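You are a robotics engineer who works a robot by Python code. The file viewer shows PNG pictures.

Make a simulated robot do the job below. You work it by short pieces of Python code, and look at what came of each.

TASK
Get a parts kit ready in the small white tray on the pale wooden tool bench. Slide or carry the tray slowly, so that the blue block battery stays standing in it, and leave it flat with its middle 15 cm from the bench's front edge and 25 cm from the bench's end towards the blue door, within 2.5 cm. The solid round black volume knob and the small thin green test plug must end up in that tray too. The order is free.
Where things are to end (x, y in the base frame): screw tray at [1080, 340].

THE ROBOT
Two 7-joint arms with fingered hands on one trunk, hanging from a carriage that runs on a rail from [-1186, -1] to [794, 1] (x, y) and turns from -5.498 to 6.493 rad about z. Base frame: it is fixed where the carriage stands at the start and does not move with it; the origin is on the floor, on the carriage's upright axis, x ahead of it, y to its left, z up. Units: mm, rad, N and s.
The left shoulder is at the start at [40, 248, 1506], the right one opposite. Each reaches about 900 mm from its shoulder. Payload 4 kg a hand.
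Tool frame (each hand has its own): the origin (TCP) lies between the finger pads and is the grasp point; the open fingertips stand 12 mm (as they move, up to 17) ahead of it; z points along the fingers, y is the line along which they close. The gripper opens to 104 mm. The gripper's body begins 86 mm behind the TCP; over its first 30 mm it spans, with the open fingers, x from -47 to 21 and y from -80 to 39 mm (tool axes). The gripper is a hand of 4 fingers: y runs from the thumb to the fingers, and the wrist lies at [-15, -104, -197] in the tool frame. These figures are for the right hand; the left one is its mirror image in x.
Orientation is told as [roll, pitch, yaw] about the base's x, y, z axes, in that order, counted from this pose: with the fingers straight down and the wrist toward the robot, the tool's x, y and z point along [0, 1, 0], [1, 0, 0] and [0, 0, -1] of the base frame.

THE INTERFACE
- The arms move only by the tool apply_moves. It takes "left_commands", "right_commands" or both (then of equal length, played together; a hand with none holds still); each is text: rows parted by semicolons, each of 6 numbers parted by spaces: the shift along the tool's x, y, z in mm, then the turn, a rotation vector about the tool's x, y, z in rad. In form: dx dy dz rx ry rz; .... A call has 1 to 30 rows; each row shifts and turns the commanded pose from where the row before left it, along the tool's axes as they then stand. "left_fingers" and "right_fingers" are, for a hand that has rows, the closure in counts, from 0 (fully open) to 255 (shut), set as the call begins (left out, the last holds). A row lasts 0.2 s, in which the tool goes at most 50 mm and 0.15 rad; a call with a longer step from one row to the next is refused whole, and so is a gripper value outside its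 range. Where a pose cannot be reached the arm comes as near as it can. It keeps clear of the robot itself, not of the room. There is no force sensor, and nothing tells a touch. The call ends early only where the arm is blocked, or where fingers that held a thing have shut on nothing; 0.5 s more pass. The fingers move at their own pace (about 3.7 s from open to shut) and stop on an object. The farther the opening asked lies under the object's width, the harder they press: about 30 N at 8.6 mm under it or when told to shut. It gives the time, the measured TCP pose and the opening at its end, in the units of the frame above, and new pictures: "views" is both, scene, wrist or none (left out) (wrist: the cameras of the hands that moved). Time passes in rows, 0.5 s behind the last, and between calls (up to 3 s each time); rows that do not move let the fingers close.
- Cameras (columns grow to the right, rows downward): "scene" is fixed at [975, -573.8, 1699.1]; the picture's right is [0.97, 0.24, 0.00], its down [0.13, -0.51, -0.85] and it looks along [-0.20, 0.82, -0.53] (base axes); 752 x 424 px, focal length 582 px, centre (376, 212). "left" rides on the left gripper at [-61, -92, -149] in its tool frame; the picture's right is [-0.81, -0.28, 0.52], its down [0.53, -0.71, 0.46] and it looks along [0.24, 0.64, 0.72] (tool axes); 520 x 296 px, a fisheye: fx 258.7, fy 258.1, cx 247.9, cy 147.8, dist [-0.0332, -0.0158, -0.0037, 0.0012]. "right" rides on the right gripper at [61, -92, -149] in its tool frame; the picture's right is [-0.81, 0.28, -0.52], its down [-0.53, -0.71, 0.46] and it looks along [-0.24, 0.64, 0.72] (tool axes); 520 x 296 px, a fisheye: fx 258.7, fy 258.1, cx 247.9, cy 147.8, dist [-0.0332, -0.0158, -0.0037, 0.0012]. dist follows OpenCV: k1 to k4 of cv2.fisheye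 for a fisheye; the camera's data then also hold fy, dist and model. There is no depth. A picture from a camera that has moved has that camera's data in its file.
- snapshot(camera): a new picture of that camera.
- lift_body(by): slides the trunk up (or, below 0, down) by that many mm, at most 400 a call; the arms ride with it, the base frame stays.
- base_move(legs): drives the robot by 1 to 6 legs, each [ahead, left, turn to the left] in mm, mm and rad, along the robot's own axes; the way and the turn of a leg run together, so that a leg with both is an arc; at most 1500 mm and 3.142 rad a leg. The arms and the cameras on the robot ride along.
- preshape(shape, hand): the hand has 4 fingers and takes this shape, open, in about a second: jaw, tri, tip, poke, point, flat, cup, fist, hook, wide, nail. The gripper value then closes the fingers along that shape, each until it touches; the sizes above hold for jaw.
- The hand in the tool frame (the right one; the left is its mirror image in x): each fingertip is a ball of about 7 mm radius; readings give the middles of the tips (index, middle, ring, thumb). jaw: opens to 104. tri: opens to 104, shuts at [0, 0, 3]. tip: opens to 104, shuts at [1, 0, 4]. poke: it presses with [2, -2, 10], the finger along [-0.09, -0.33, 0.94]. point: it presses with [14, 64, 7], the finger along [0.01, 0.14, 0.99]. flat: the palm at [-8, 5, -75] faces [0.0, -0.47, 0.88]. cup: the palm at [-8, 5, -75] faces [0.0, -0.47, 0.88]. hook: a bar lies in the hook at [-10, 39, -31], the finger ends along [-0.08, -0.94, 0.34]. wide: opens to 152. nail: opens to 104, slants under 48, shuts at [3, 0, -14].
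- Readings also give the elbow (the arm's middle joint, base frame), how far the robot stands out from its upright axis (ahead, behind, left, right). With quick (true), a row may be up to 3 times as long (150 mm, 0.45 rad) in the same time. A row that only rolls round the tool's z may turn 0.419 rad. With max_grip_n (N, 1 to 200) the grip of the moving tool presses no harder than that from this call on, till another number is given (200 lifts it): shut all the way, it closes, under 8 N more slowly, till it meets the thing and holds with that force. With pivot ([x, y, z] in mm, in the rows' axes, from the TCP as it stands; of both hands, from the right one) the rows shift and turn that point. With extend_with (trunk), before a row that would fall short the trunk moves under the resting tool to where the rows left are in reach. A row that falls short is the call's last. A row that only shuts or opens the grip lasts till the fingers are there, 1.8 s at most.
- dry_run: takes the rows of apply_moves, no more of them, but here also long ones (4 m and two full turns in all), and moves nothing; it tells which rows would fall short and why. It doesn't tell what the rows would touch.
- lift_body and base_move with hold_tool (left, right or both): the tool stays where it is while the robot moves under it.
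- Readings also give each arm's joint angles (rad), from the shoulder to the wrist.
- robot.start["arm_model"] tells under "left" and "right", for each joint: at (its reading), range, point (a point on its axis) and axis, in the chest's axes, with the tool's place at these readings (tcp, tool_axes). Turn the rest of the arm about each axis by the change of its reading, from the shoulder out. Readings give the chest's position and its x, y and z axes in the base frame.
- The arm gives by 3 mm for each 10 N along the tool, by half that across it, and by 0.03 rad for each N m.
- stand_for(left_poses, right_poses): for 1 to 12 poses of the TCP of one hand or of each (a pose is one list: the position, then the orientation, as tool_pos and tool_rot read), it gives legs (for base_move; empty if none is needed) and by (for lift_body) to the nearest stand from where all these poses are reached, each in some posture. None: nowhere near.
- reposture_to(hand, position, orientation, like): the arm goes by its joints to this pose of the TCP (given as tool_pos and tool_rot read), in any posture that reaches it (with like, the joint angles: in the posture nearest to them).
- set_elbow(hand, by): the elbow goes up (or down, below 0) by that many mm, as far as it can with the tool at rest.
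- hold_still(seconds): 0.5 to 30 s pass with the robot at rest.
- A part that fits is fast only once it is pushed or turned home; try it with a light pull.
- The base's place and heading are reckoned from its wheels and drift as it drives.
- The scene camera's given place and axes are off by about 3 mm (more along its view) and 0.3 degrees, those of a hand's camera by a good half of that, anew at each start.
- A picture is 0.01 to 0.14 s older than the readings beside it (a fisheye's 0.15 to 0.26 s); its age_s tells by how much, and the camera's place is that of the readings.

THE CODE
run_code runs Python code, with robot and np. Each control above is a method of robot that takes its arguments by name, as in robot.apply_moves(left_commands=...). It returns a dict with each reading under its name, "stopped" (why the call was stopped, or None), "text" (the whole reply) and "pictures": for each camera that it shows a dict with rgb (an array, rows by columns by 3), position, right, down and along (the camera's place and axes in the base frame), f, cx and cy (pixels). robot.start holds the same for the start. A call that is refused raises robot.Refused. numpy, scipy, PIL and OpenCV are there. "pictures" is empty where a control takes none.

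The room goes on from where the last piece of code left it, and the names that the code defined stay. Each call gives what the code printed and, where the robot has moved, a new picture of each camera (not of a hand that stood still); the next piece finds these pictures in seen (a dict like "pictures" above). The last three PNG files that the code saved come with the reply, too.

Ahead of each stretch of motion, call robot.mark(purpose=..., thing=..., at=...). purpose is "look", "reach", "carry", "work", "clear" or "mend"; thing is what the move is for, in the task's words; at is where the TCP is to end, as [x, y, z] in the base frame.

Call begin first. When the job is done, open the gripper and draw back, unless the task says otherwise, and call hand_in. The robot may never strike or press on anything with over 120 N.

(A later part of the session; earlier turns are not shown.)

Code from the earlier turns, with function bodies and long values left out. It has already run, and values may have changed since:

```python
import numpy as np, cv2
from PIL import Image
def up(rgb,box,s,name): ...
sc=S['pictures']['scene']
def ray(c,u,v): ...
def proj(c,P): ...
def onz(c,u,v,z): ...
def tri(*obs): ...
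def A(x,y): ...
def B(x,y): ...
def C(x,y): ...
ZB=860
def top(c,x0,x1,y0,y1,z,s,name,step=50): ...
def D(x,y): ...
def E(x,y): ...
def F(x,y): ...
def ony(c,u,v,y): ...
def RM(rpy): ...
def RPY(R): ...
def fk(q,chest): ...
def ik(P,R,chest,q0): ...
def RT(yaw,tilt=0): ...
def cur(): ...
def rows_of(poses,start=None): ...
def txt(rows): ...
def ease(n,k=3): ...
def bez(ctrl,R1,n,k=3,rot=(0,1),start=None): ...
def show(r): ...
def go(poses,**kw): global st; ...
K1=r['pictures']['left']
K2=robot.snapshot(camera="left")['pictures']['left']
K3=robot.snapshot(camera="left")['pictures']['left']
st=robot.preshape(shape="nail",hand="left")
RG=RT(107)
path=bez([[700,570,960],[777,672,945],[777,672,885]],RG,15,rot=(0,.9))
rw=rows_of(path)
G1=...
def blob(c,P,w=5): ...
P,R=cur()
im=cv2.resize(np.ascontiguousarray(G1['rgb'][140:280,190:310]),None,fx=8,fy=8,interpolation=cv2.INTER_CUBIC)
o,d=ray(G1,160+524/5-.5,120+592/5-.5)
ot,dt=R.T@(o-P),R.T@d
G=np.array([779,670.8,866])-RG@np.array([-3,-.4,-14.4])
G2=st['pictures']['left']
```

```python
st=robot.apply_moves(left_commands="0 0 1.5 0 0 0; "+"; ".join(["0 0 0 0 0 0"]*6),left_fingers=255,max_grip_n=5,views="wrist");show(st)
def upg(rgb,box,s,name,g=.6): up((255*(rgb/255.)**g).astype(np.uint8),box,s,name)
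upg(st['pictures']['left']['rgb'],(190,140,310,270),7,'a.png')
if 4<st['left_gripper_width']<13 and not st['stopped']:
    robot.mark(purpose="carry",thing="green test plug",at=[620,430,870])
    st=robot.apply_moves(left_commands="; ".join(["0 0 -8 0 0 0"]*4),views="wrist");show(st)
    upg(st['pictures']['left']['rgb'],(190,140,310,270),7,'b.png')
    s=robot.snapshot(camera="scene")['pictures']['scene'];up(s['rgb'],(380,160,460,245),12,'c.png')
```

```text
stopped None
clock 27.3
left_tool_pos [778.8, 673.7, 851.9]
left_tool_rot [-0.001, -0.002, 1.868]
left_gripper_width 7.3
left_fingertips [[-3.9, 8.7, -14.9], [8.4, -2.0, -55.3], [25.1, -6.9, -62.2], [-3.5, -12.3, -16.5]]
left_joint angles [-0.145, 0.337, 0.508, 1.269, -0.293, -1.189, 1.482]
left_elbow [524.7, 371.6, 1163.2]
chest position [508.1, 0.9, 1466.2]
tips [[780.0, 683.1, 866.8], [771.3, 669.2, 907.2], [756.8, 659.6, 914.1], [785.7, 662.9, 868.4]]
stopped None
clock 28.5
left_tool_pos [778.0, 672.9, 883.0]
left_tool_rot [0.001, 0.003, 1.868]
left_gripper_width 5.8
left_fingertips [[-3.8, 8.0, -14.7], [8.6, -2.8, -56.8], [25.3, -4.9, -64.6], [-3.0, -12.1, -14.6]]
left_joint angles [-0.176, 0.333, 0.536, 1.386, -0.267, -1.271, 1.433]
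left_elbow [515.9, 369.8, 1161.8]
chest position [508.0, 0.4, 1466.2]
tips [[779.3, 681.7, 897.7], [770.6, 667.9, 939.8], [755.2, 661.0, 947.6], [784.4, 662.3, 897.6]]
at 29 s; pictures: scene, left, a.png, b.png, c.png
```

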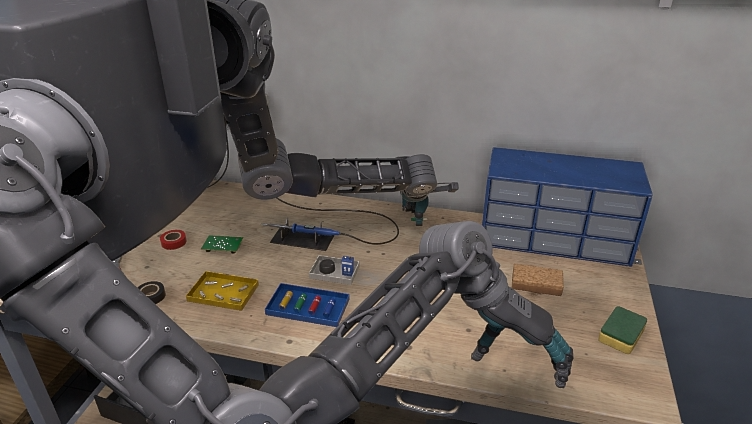

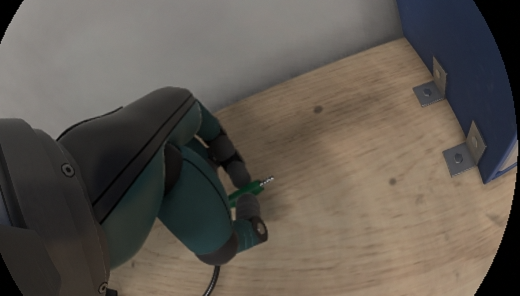

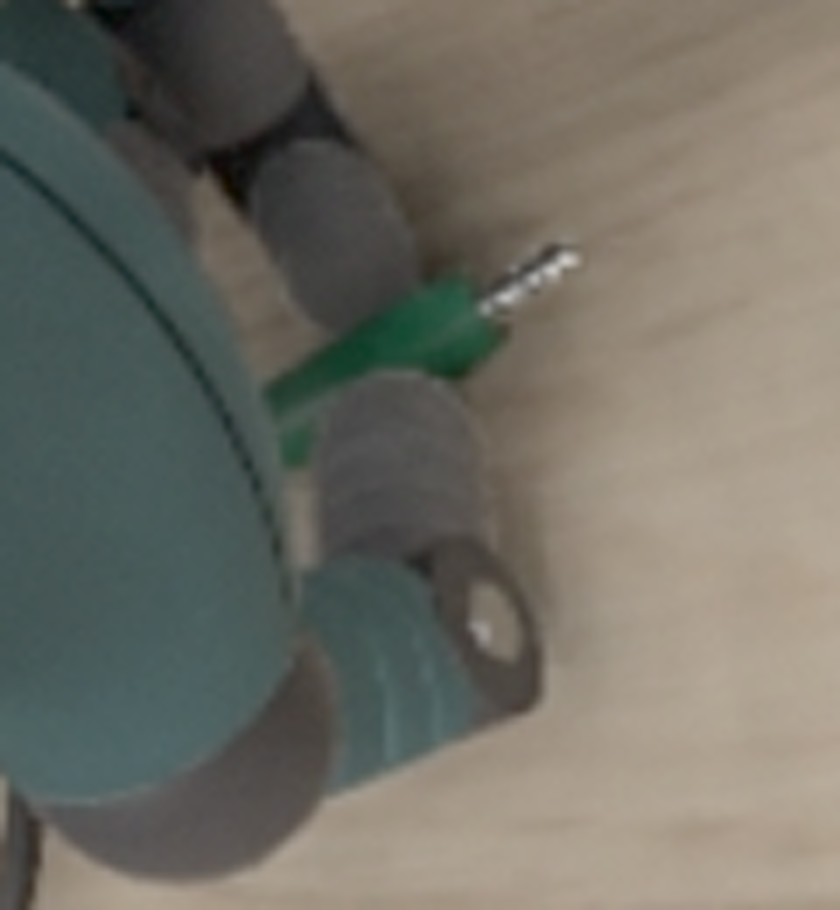

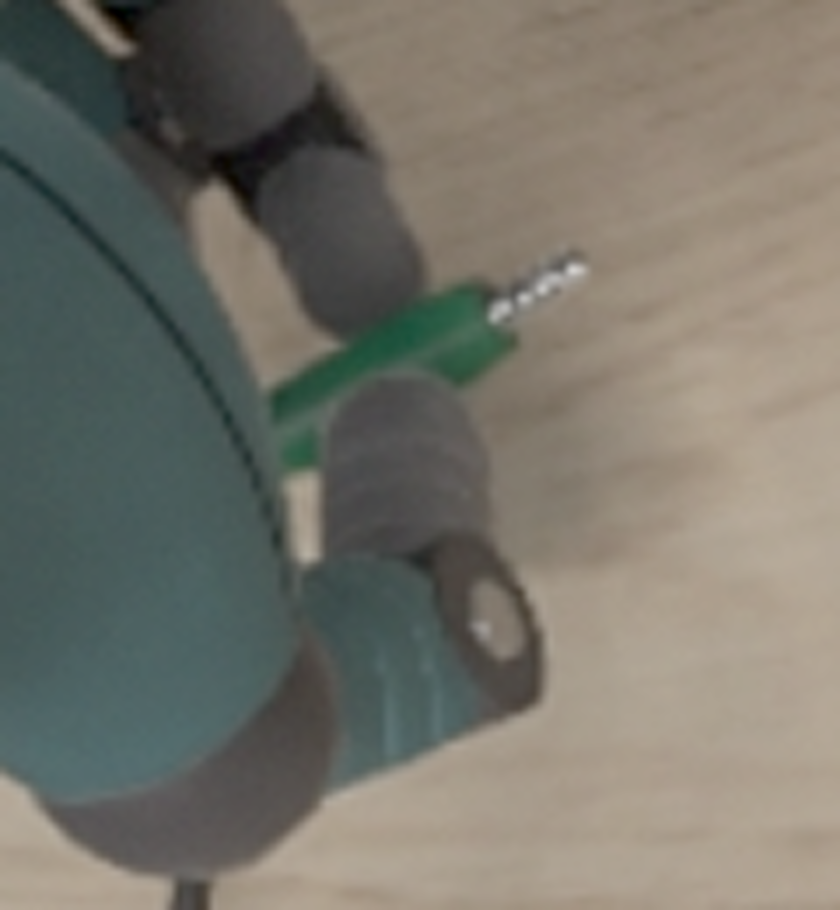

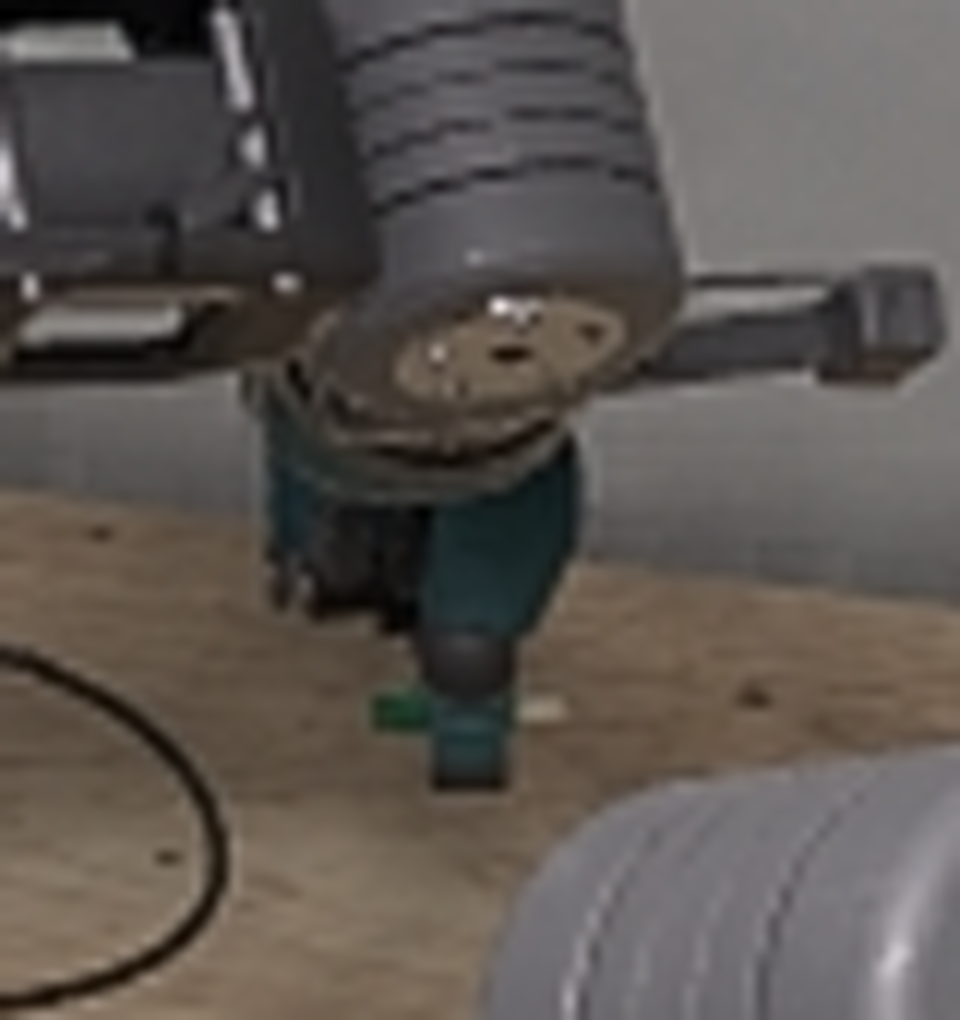

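```python
RQ=RT(98,-10);mid=np.array([-3.4,-2,-14.7])
Q=np.array([621,427,885])-RQ@mid;print(Q)
robot.mark(purpose="carry",thing="green test plug",at=Q.round().tolist())
path=bez([[770,660,975],Q+[-5,5,135],Q+[0,0,38]],RQ,14,rot=(0,.9))
rw=rows_of(path);print([p.round().tolist() for p,_ in path])
d=robot.dry_run(left_commands=txt(rw))['text'];print(d)
if 'every row is in reach' in d:
    go(path,views="wrist")
    T4=st['pictures']['left']
    upg(T4['rgb'],(160,100,400,296),5,'a.png',.8)
    top(T4,550,700,390,510,ZB+16,8,'b.png',10)
    s=robot.snapshot(camera="scene")['pictures']['scene'];up(s['rgb'],(290,205,380,290),11,'c.png')
```

```text
[619.93367952 428.86979358 869.93292223]
[[777.0, 671.0, 890.0], [773.0, 665.0, 906.0], [762.0, 649.0, 925.0], [747.0, 627.0, 941.0], [731.0, 603.0, 953.0], [715.0, 579.0, 961.0], [698.0, 554.0, 966.0], [681.0, 528.0, 968.0], [664.0, 502.0, 967.0], [647.0, 477.0, 961.0], [632.0, 453.0, 950.0], [622.0, 435.0, 931.0], [620.0, 430.0, 915.0], [620.0, 429.0, 908.0]]
every row is in reach
left fingertips at the last pose, as now bent (base frame): [[620.0, 436.0, 920.0], [603.0, 422.0, 961.0], [585.0, 418.0, 965.0], [622.0, 416.0, 921.0]]
stopped None
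clock 31.8
left_tool_pos [621.0, 427.2, 906.3]
left_tool_rot [-0.177, 0.001, 1.712]
left_gripper_width 5.7
left_fingertips [[-3.8, 8.0, -14.7], [8.6, -2.8, -56.8], [25.3, -4.9, -64.6], [-3.0, -12.1, -14.6]]
left_joint angles [-1.045, 0.218, 0.096, 2.15, -0.517, -1.18, 2.114]
left_elbow [286.7, 320.7, 1280.9]
chest position [508.7, 0.9, 1465.0]
tips [[621.0, 435.3, 921.4], [603.1, 421.9, 960.7], [585.8, 417.3, 965.4], [623.1, 415.3, 921.2]]
at 32 s; pictures: scene, left, a.png, b.png, c.png
```

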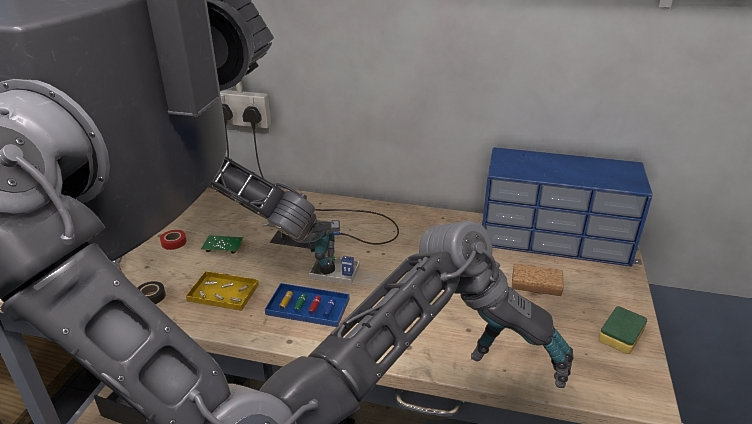

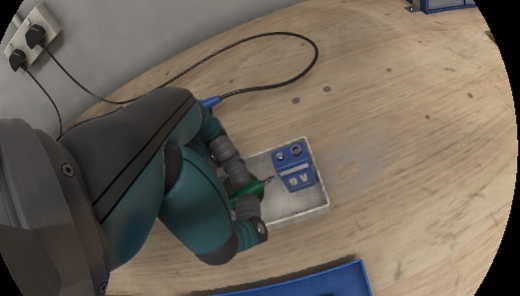

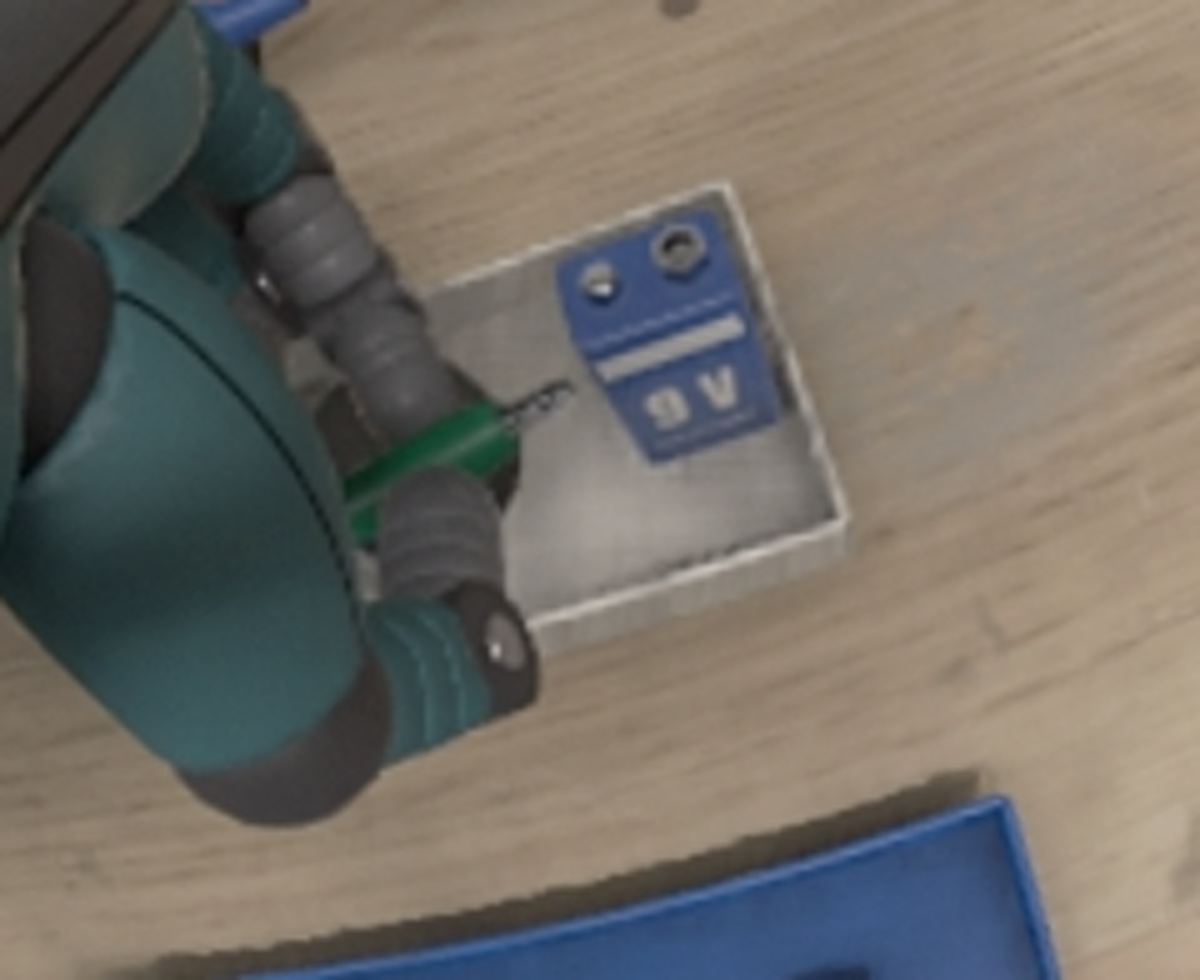

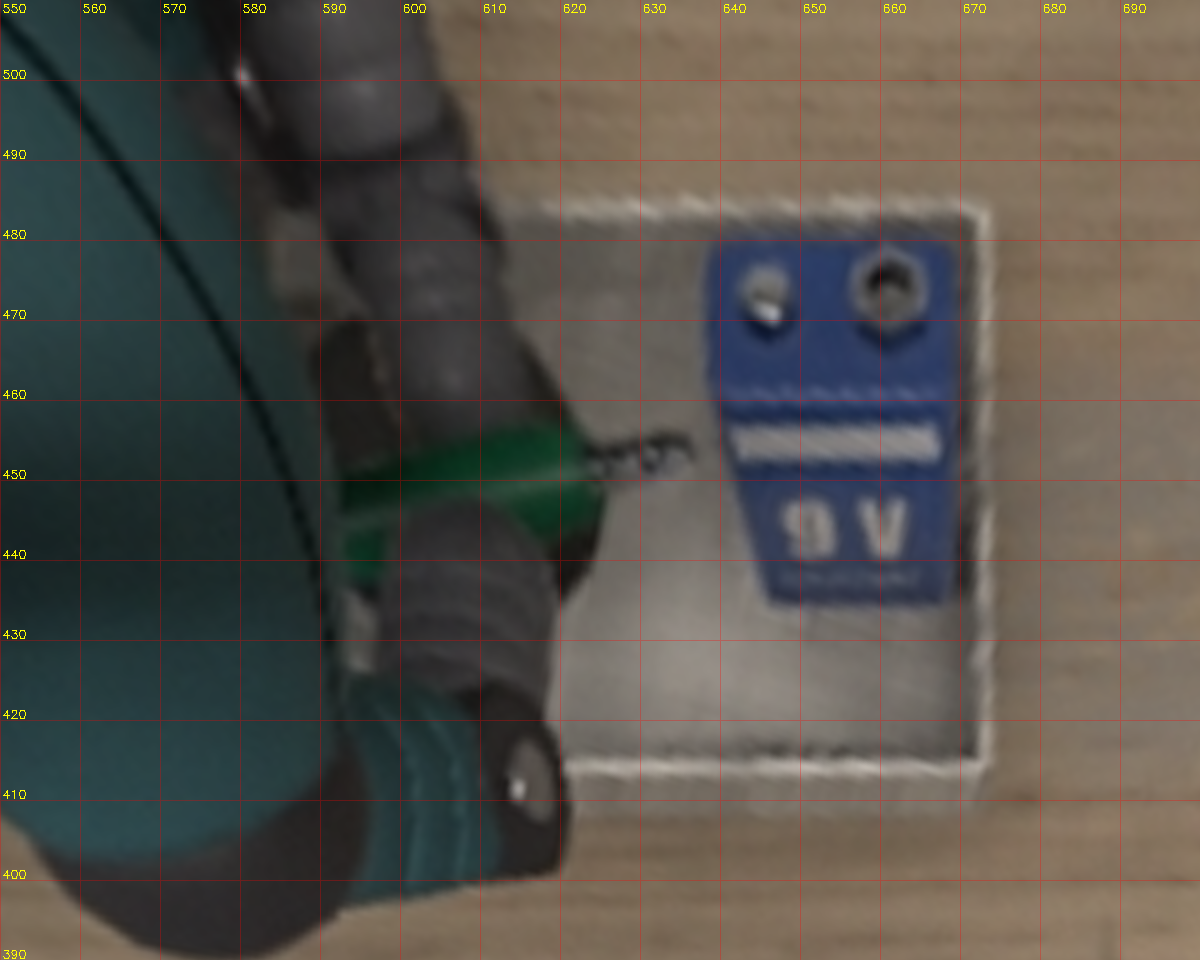

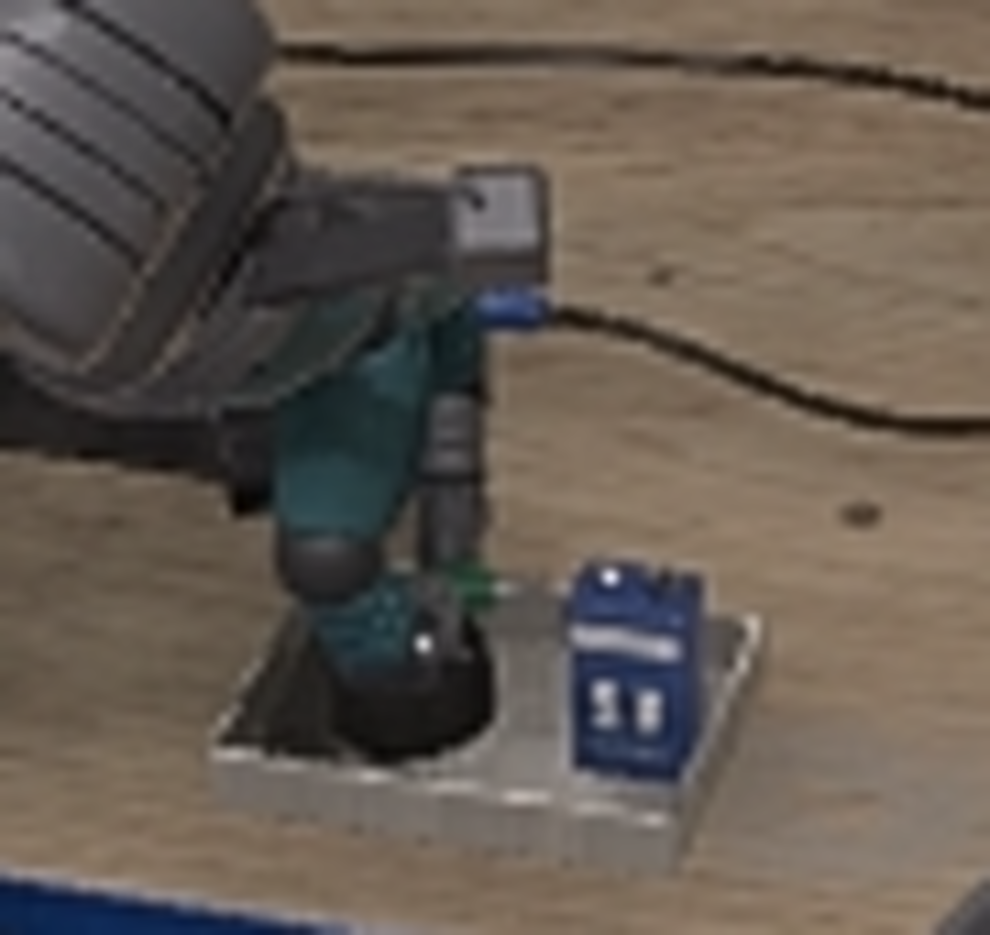

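```python
P,R=cur()
robot.mark(purpose="carry",thing="green test plug",at=(P+[1.5,1,-37.3]).round().tolist())
go(bez([P+[1.5,1,-37.3]],R,6),views="wrist")
upg(st['pictures']['left']['rgb'],(160,100,400,296),4,'a.png',.8)
if not st['stopped']:
    robot.mark(purpose="clear",thing="green test plug",at=[625,445,950])
    st=robot.apply_moves(left_commands="0 0 0 0 0 0",left_fingers=215,views="wrist");show(st)
    upg(st['pictures']['left']['rgb'],(160,100,400,296),4,'b.png',.8)
    s=robot.snapshot(camera="scene")['pictures']['scene'];up(s['rgb'],(290,205,380,290),11,'c.png')
```

```text
stopped None
clock 33.3
left_tool_pos [622.8, 430.7, 869.7]
left_tool_rot [-0.179, -0.001, 1.711]
left_gripper_width 6.1
left_fingertips [[-3.8, 8.0, -14.7], [8.6, -2.8, -56.8], [25.3, -4.9, -64.6], [-3.0, -12.1, -14.6]]
left_joint angles [-0.976, 0.215, 0.073, 2.018, -0.546, -1.126, 2.154]
left_elbow [296.6, 319.5, 1261.3]
chest position [506.6, 0.7, 1465.9]
tips [[622.8, 438.8, 884.8], [604.8, 425.3, 924.1], [587.5, 420.7, 928.8], [624.8, 418.8, 884.6]]
stopped None
clock 34.6
left_tool_pos [623.0, 428.5, 870.0]
left_tool_rot [-0.179, -0.001, 1.711]
left_gripper_width 15.7
left_fingertips [[-3.5, 13.2, -15.0], [8.6, -2.8, -56.8], [25.3, -4.9, -64.6], [-3.4, -17.1, -15.1]]
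left_joint angles [-0.976, 0.215, 0.073, 2.018, -0.545, -1.124, 2.154]
left_elbow [296.6, 319.5, 1261.3]
chest position [506.7, 0.7, 1465.7]
tips [[621.9, 441.7, 885.4], [605.0, 423.1, 924.4], [587.7, 418.5, 929.1], [626.0, 411.6, 885.4]]
at 35 s; pictures: scene, left, a.png, b.png, c.png
```

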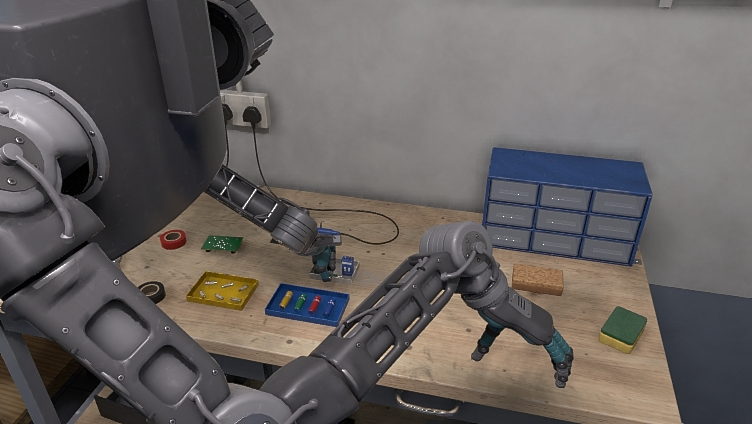

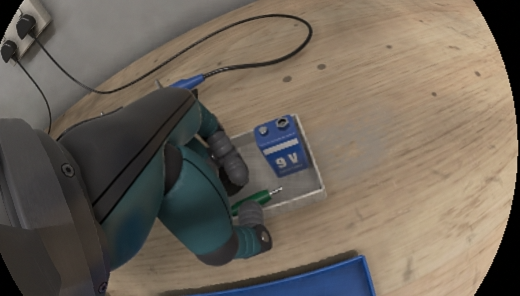

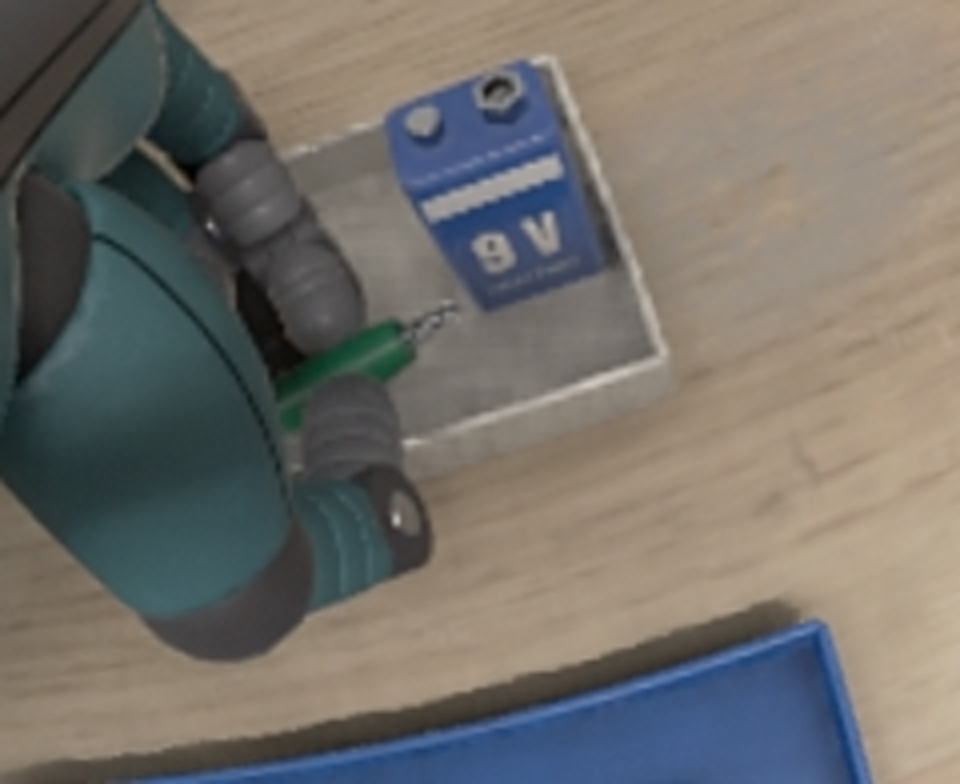

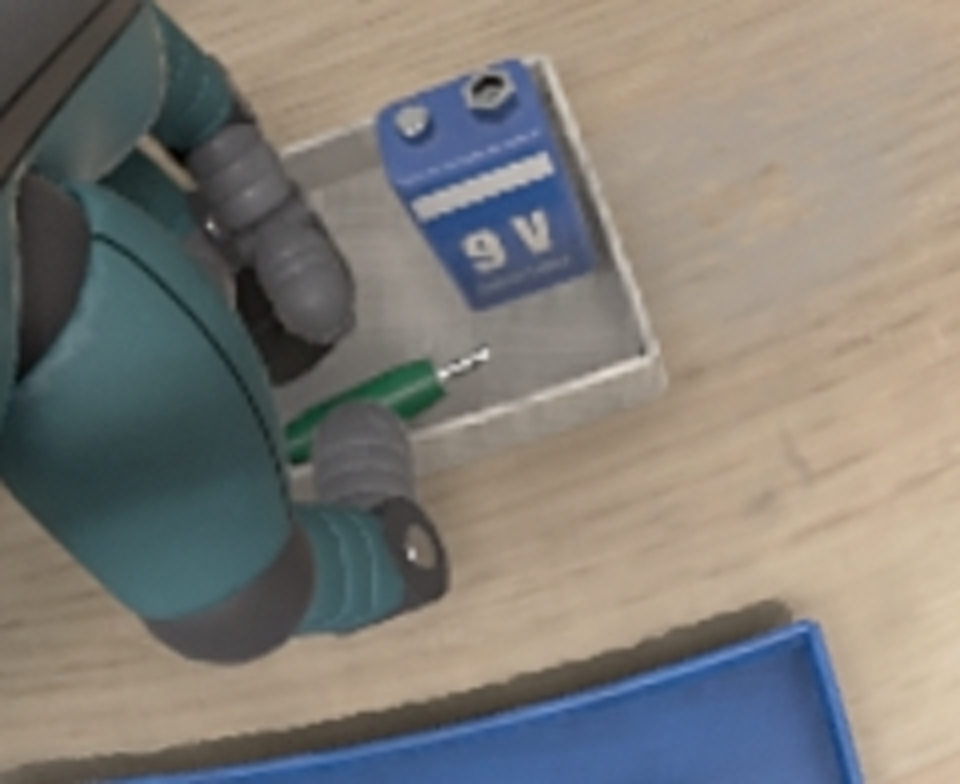

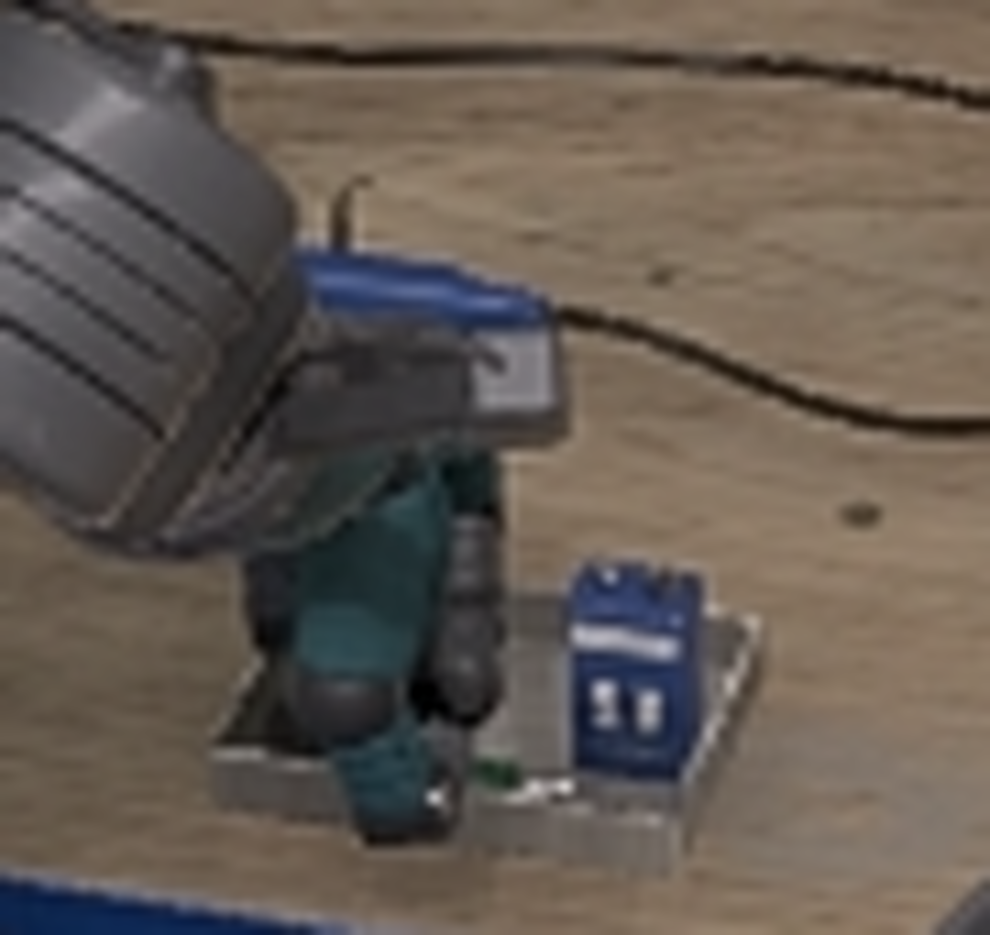

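```python
P,R=cur()
robot.mark(purpose="clear",thing="green test plug",at=[632,450,930])
RTY=RT(90)
go(bez([P+[0,0,40],[632,450,930]],RTY,6,k=2.5,rot=(.25,1)))
robot.mark(purpose="reach",thing="small white tray",at=[634,450,873])
st=robot.preshape(shape="jaw",hand="left");show(st)
T5=robot.snapshot(camera="left")['pictures']['left']
upg(T5['rgb'],(160,100,400,296),4,'a.png',.8)
top(T5,550,700,390,510,ZB+16,8,'b.png',10)
s=robot.snapshot(camera="scene")['pictures']['scene'];up(s['rgb'],(290,205,380,290),11,'c.png')
```

```text
stopped None
clock 36.3
left_tool_pos [631.5, 448.1, 930.0]
left_tool_rot [0.004, -0.002, 1.573]
left_gripper_width 16.3
left_fingertips [[-3.0, 15.3, -13.6], [8.3, -4.0, -46.6], [25.1, -6.9, -56.3], [-3.6, -15.8, -16.2]]
left_joint angles [-1.019, 0.351, 0.148, 2.213, -0.333, -1.339, 1.864]
left_elbow [297.8, 362.6, 1276.8]
chest position [508.3, 1.3, 1465.9]
tips [[634.5, 463.4, 943.6], [623.4, 444.0, 976.6], [606.6, 441.0, 986.4], [635.2, 432.3, 946.2]]
stopped None
clock 37.2
left_tool_pos [631.4, 448.1, 929.7]
left_tool_rot [0.004, -0.002, 1.573]
left_gripper_width 94.7
left_fingertips [[-5.6, 55.8, 3.3], [10.4, 55.4, 4.6], [27.2, 50.3, 2.1], [-1.5, -56.6, 2.5]]
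left_joint angles [-1.018, 0.351, 0.148, 2.213, -0.335, -1.337, 1.864]
left_elbow [297.8, 362.6, 1276.8]
chest position [508.3, 1.4, 1465.9]
tips [[636.9, 503.9, 926.5], [620.9, 503.5, 925.3], [604.1, 498.3, 927.8], [633.0, 391.5, 927.1]]
at 38 s; pictures: scene, left, a.png, b.png, c.png
```

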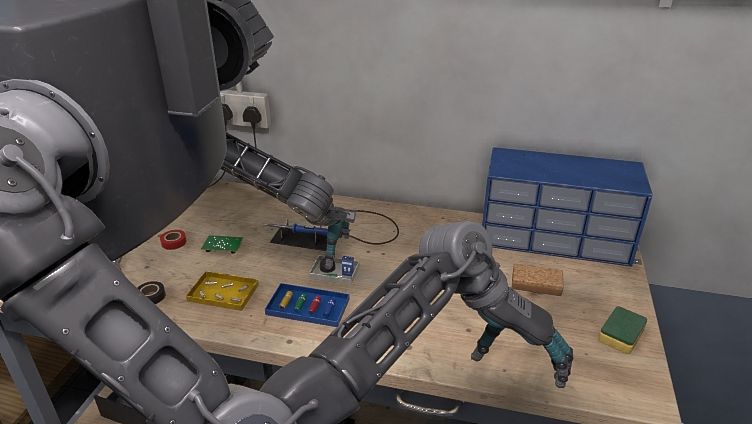

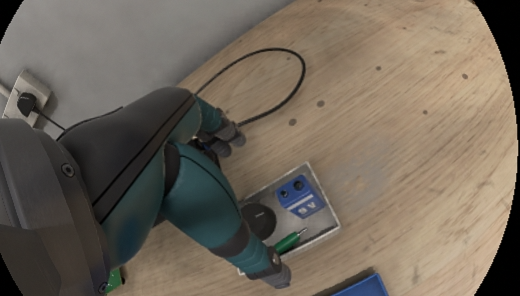

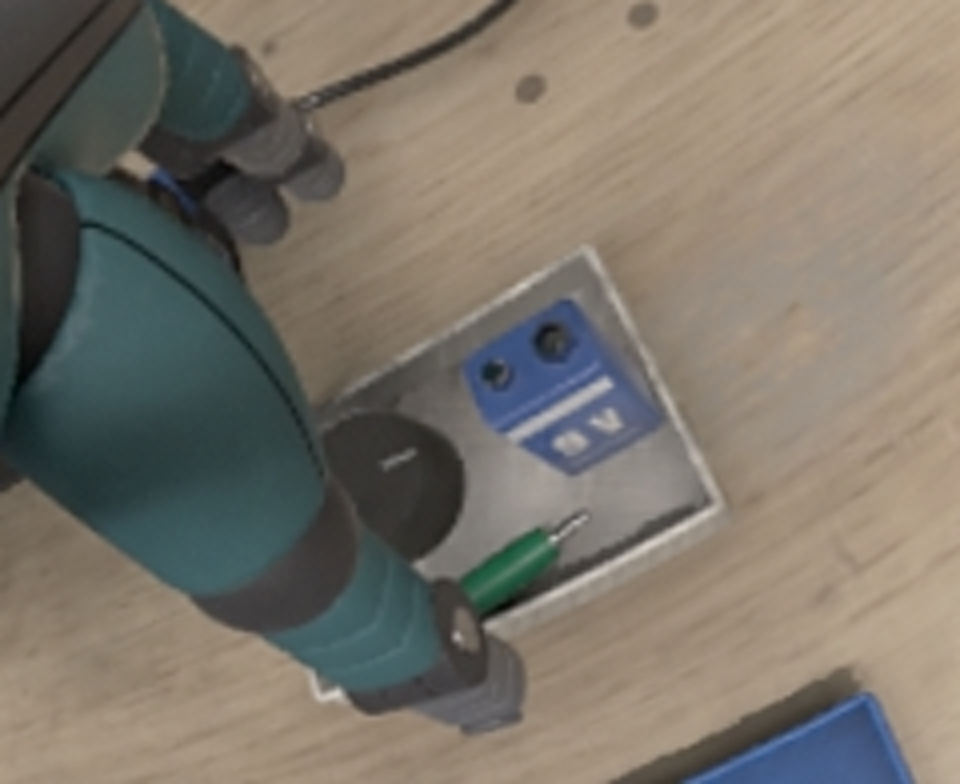

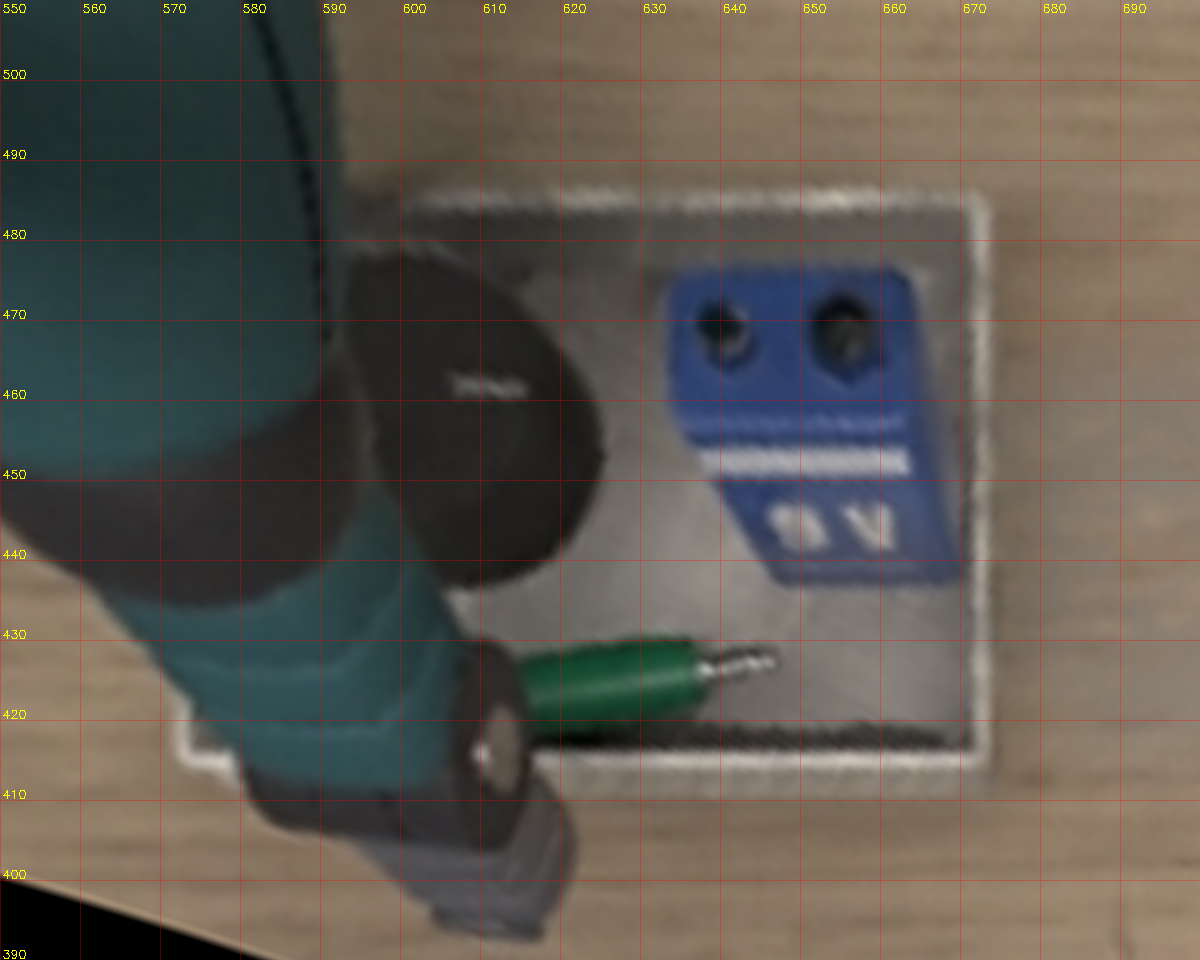

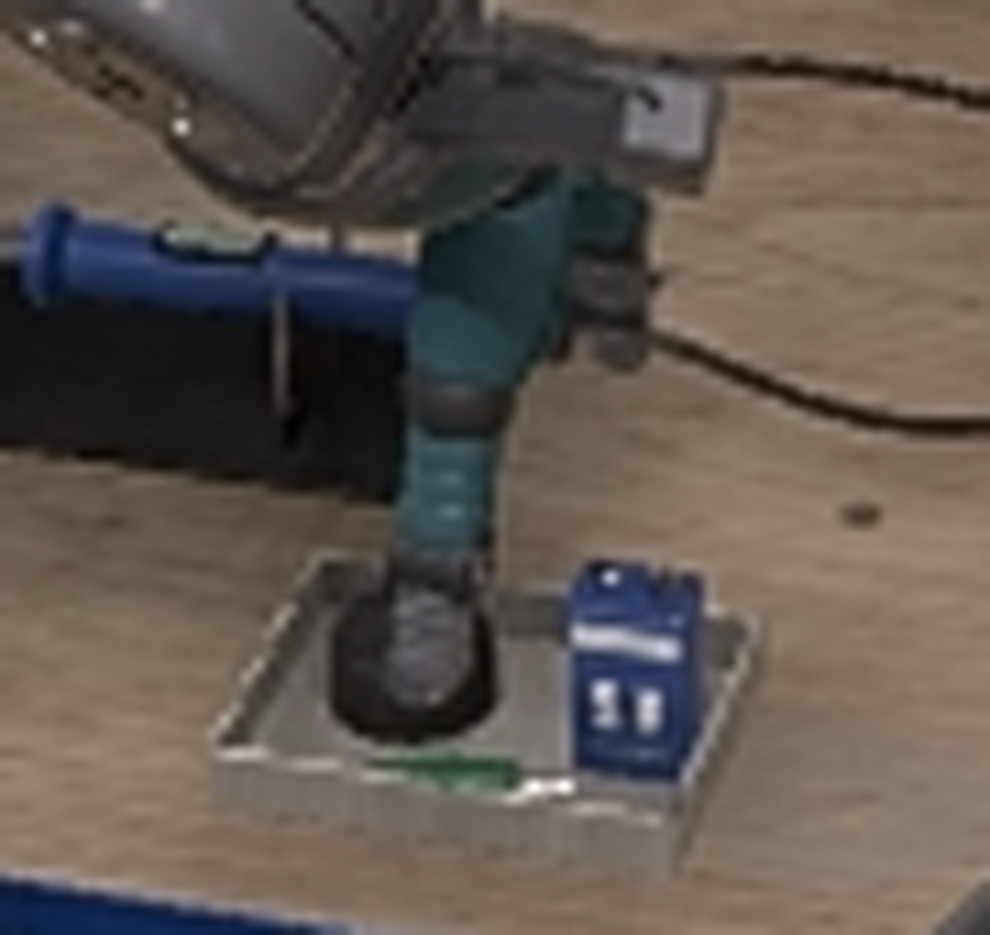

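```python
robot.mark(purpose="reach",thing="small white tray",at=[632,450,873])
go(bez([[632,449.8,873.3]],RTY,7),left_fingers=44,views="wrist")
T6=st['pictures']['left']
upg(T6['rgb'],(160,100,400,296),4,'a.png',.8)
top(T6,550,700,390,510,ZB+16,8,'b.png',10)
s=robot.snapshot(camera="scene")['pictures']['scene'];up(s['rgb'],(290,205,380,290),11,'c.png')
```

```text
stopped None
clock 39.3
left_tool_pos [631.0, 451.9, 871.5]
left_tool_rot [0.004, -0.002, 1.573]
left_gripper_width 85.6
left_fingertips [[-6.0, 50.2, 4.5], [10.9, 50.1, 3.6], [27.0, 51.5, 0.6], [0.2, -51.6, 3.3]]
left_joint angles [-0.918, 0.332, 0.087, 2.009, -0.387, -1.236, 1.913]
left_elbow [320.6, 353.3, 1256.6]
chest position [508.3, 1.7, 1466.2]
tips [[636.9, 502.1, 867.1], [620.0, 502.0, 868.0], [603.9, 503.3, 871.1], [630.9, 400.3, 868.1]]
at 39 s; pictures: scene, left, a.png, b.png, c.png
```

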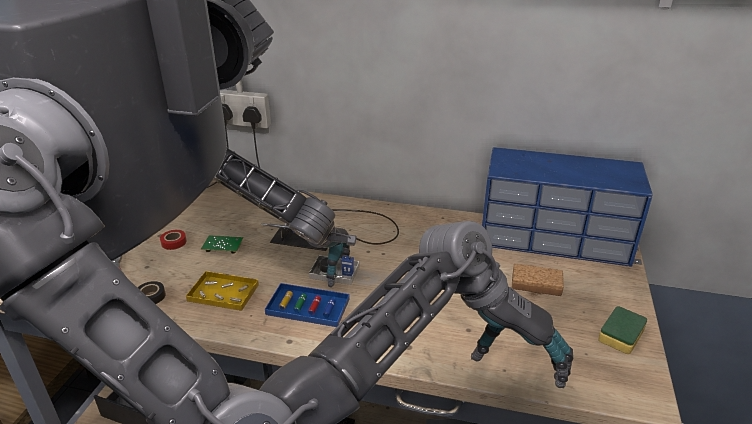

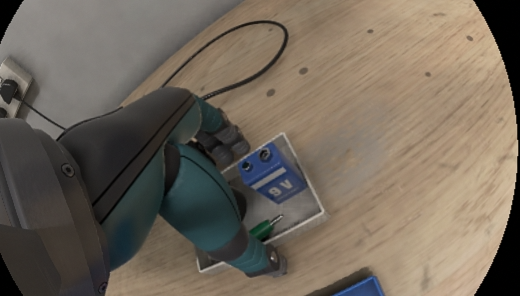

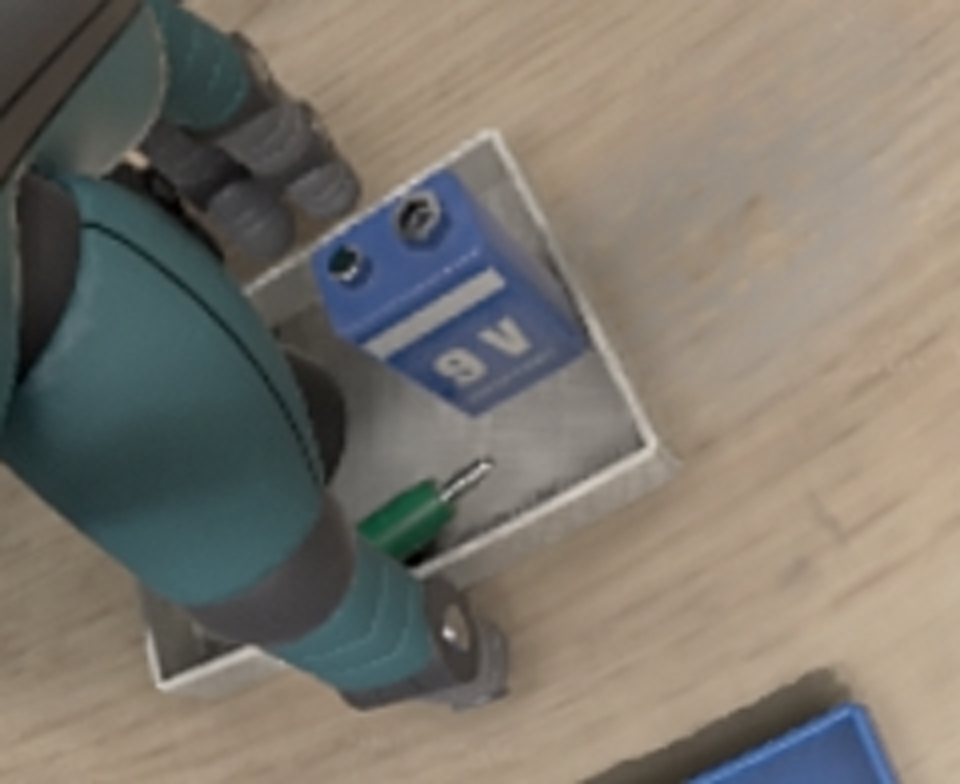

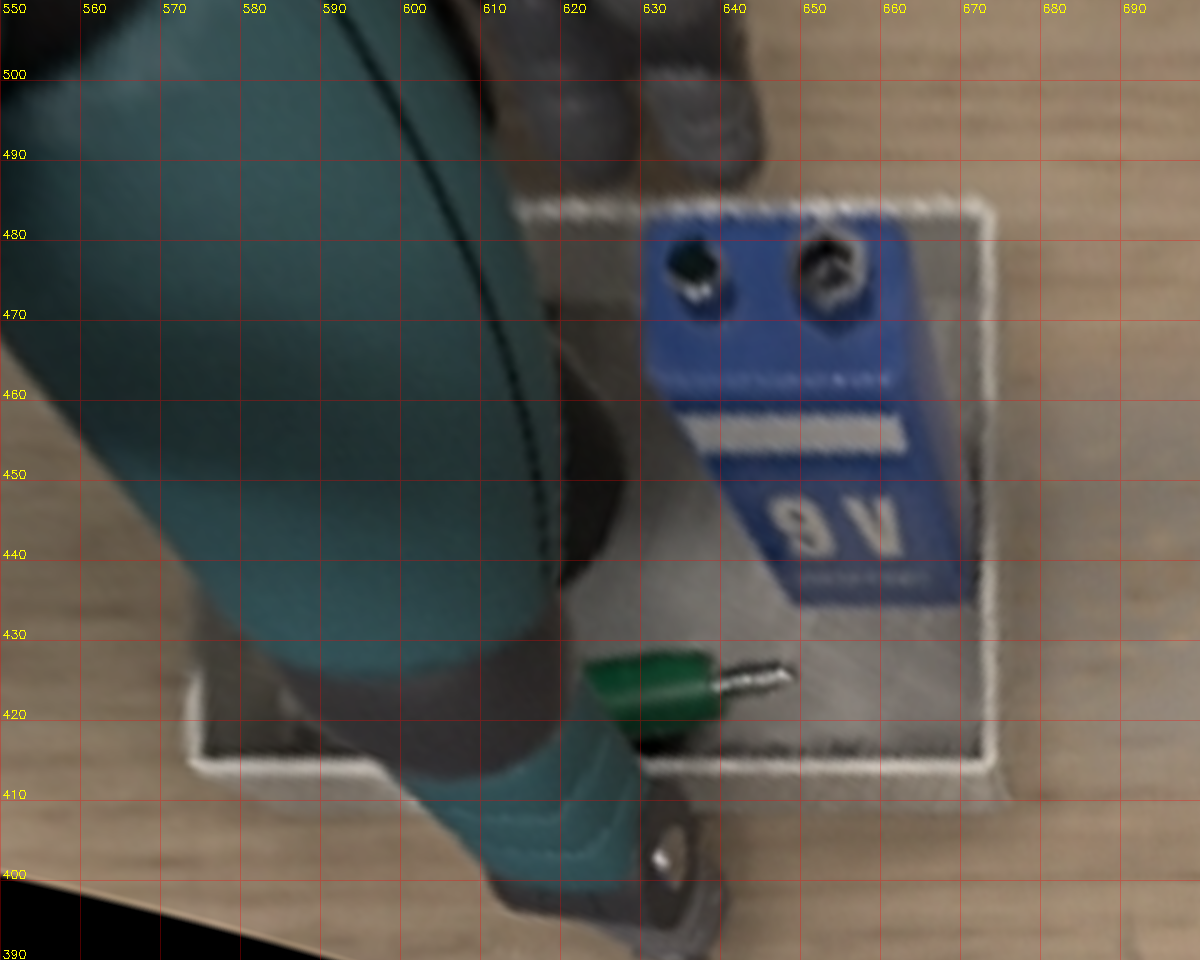

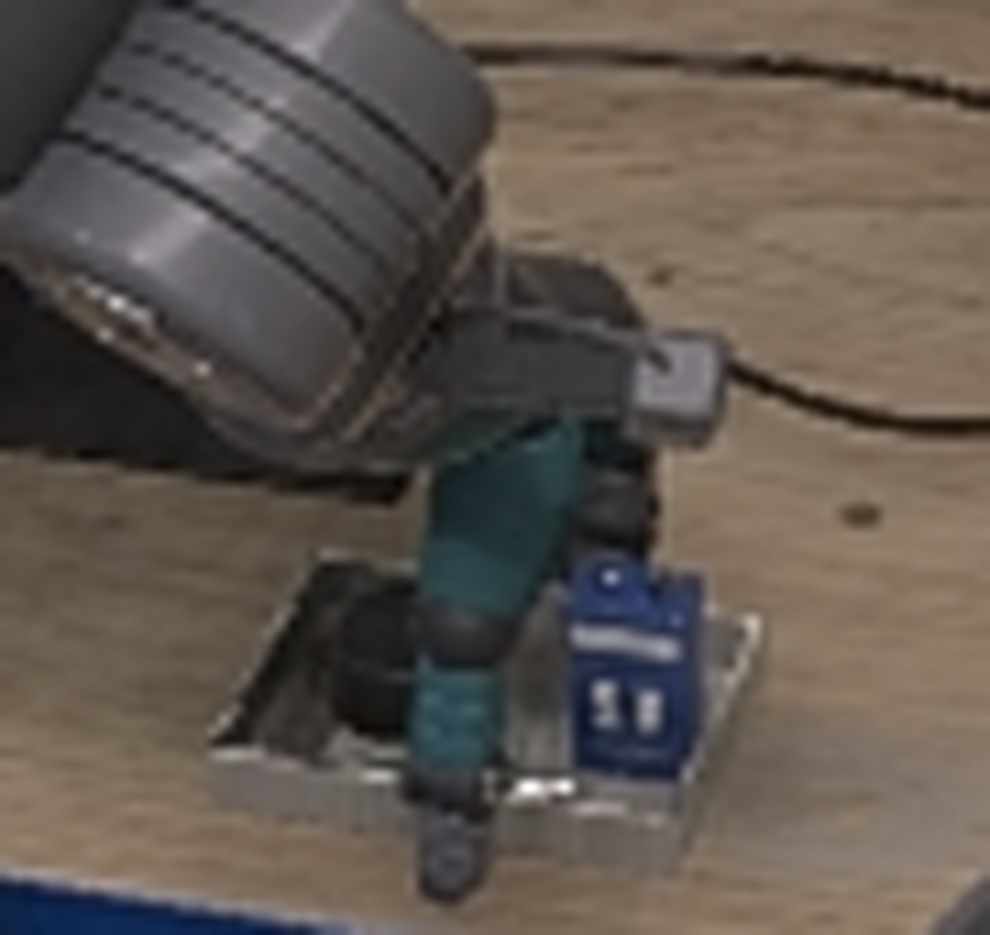

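```python
st=robot.apply_moves(left_commands="0 -1 -1 0 0 0; "+"; ".join(["0 0 0 0 0 0"]*5),left_fingers=120,max_grip_n=10,views="wrist");show(st)
T7=st['pictures']['left']
upg(T7['rgb'],(160,100,400,296),4,'a.png',.8)
top(T7,550,700,390,510,ZB+16,8,'b.png',10)
s=robot.snapshot(camera="scene")['pictures']['scene'];up(s['rgb'],(290,205,380,290),11,'c.png')
```

```text
stopped None
clock 40.8
left_tool_pos [630.7, 450.9, 873.0]
left_tool_rot [0.004, -0.002, 1.573]
left_gripper_width 68.2
left_fingertips [[-6.6, 41.1, 3.8], [10.6, 40.5, 3.5], [28.3, 40.3, -1.0], [-0.4, -41.7, 3.2]]
left_joint angles [-0.92, 0.332, 0.086, 2.012, -0.389, -1.239, 1.913]
left_elbow [317.4, 354.8, 1256.3]
chest position [508.3, 1.7, 1466.2]
tips [[637.2, 492.0, 869.3], [620.0, 491.4, 869.6], [602.3, 491.1, 874.2], [631.2, 409.2, 869.7]]
at 41 s; pictures: scene, left, a.png, b.png, c.png
```

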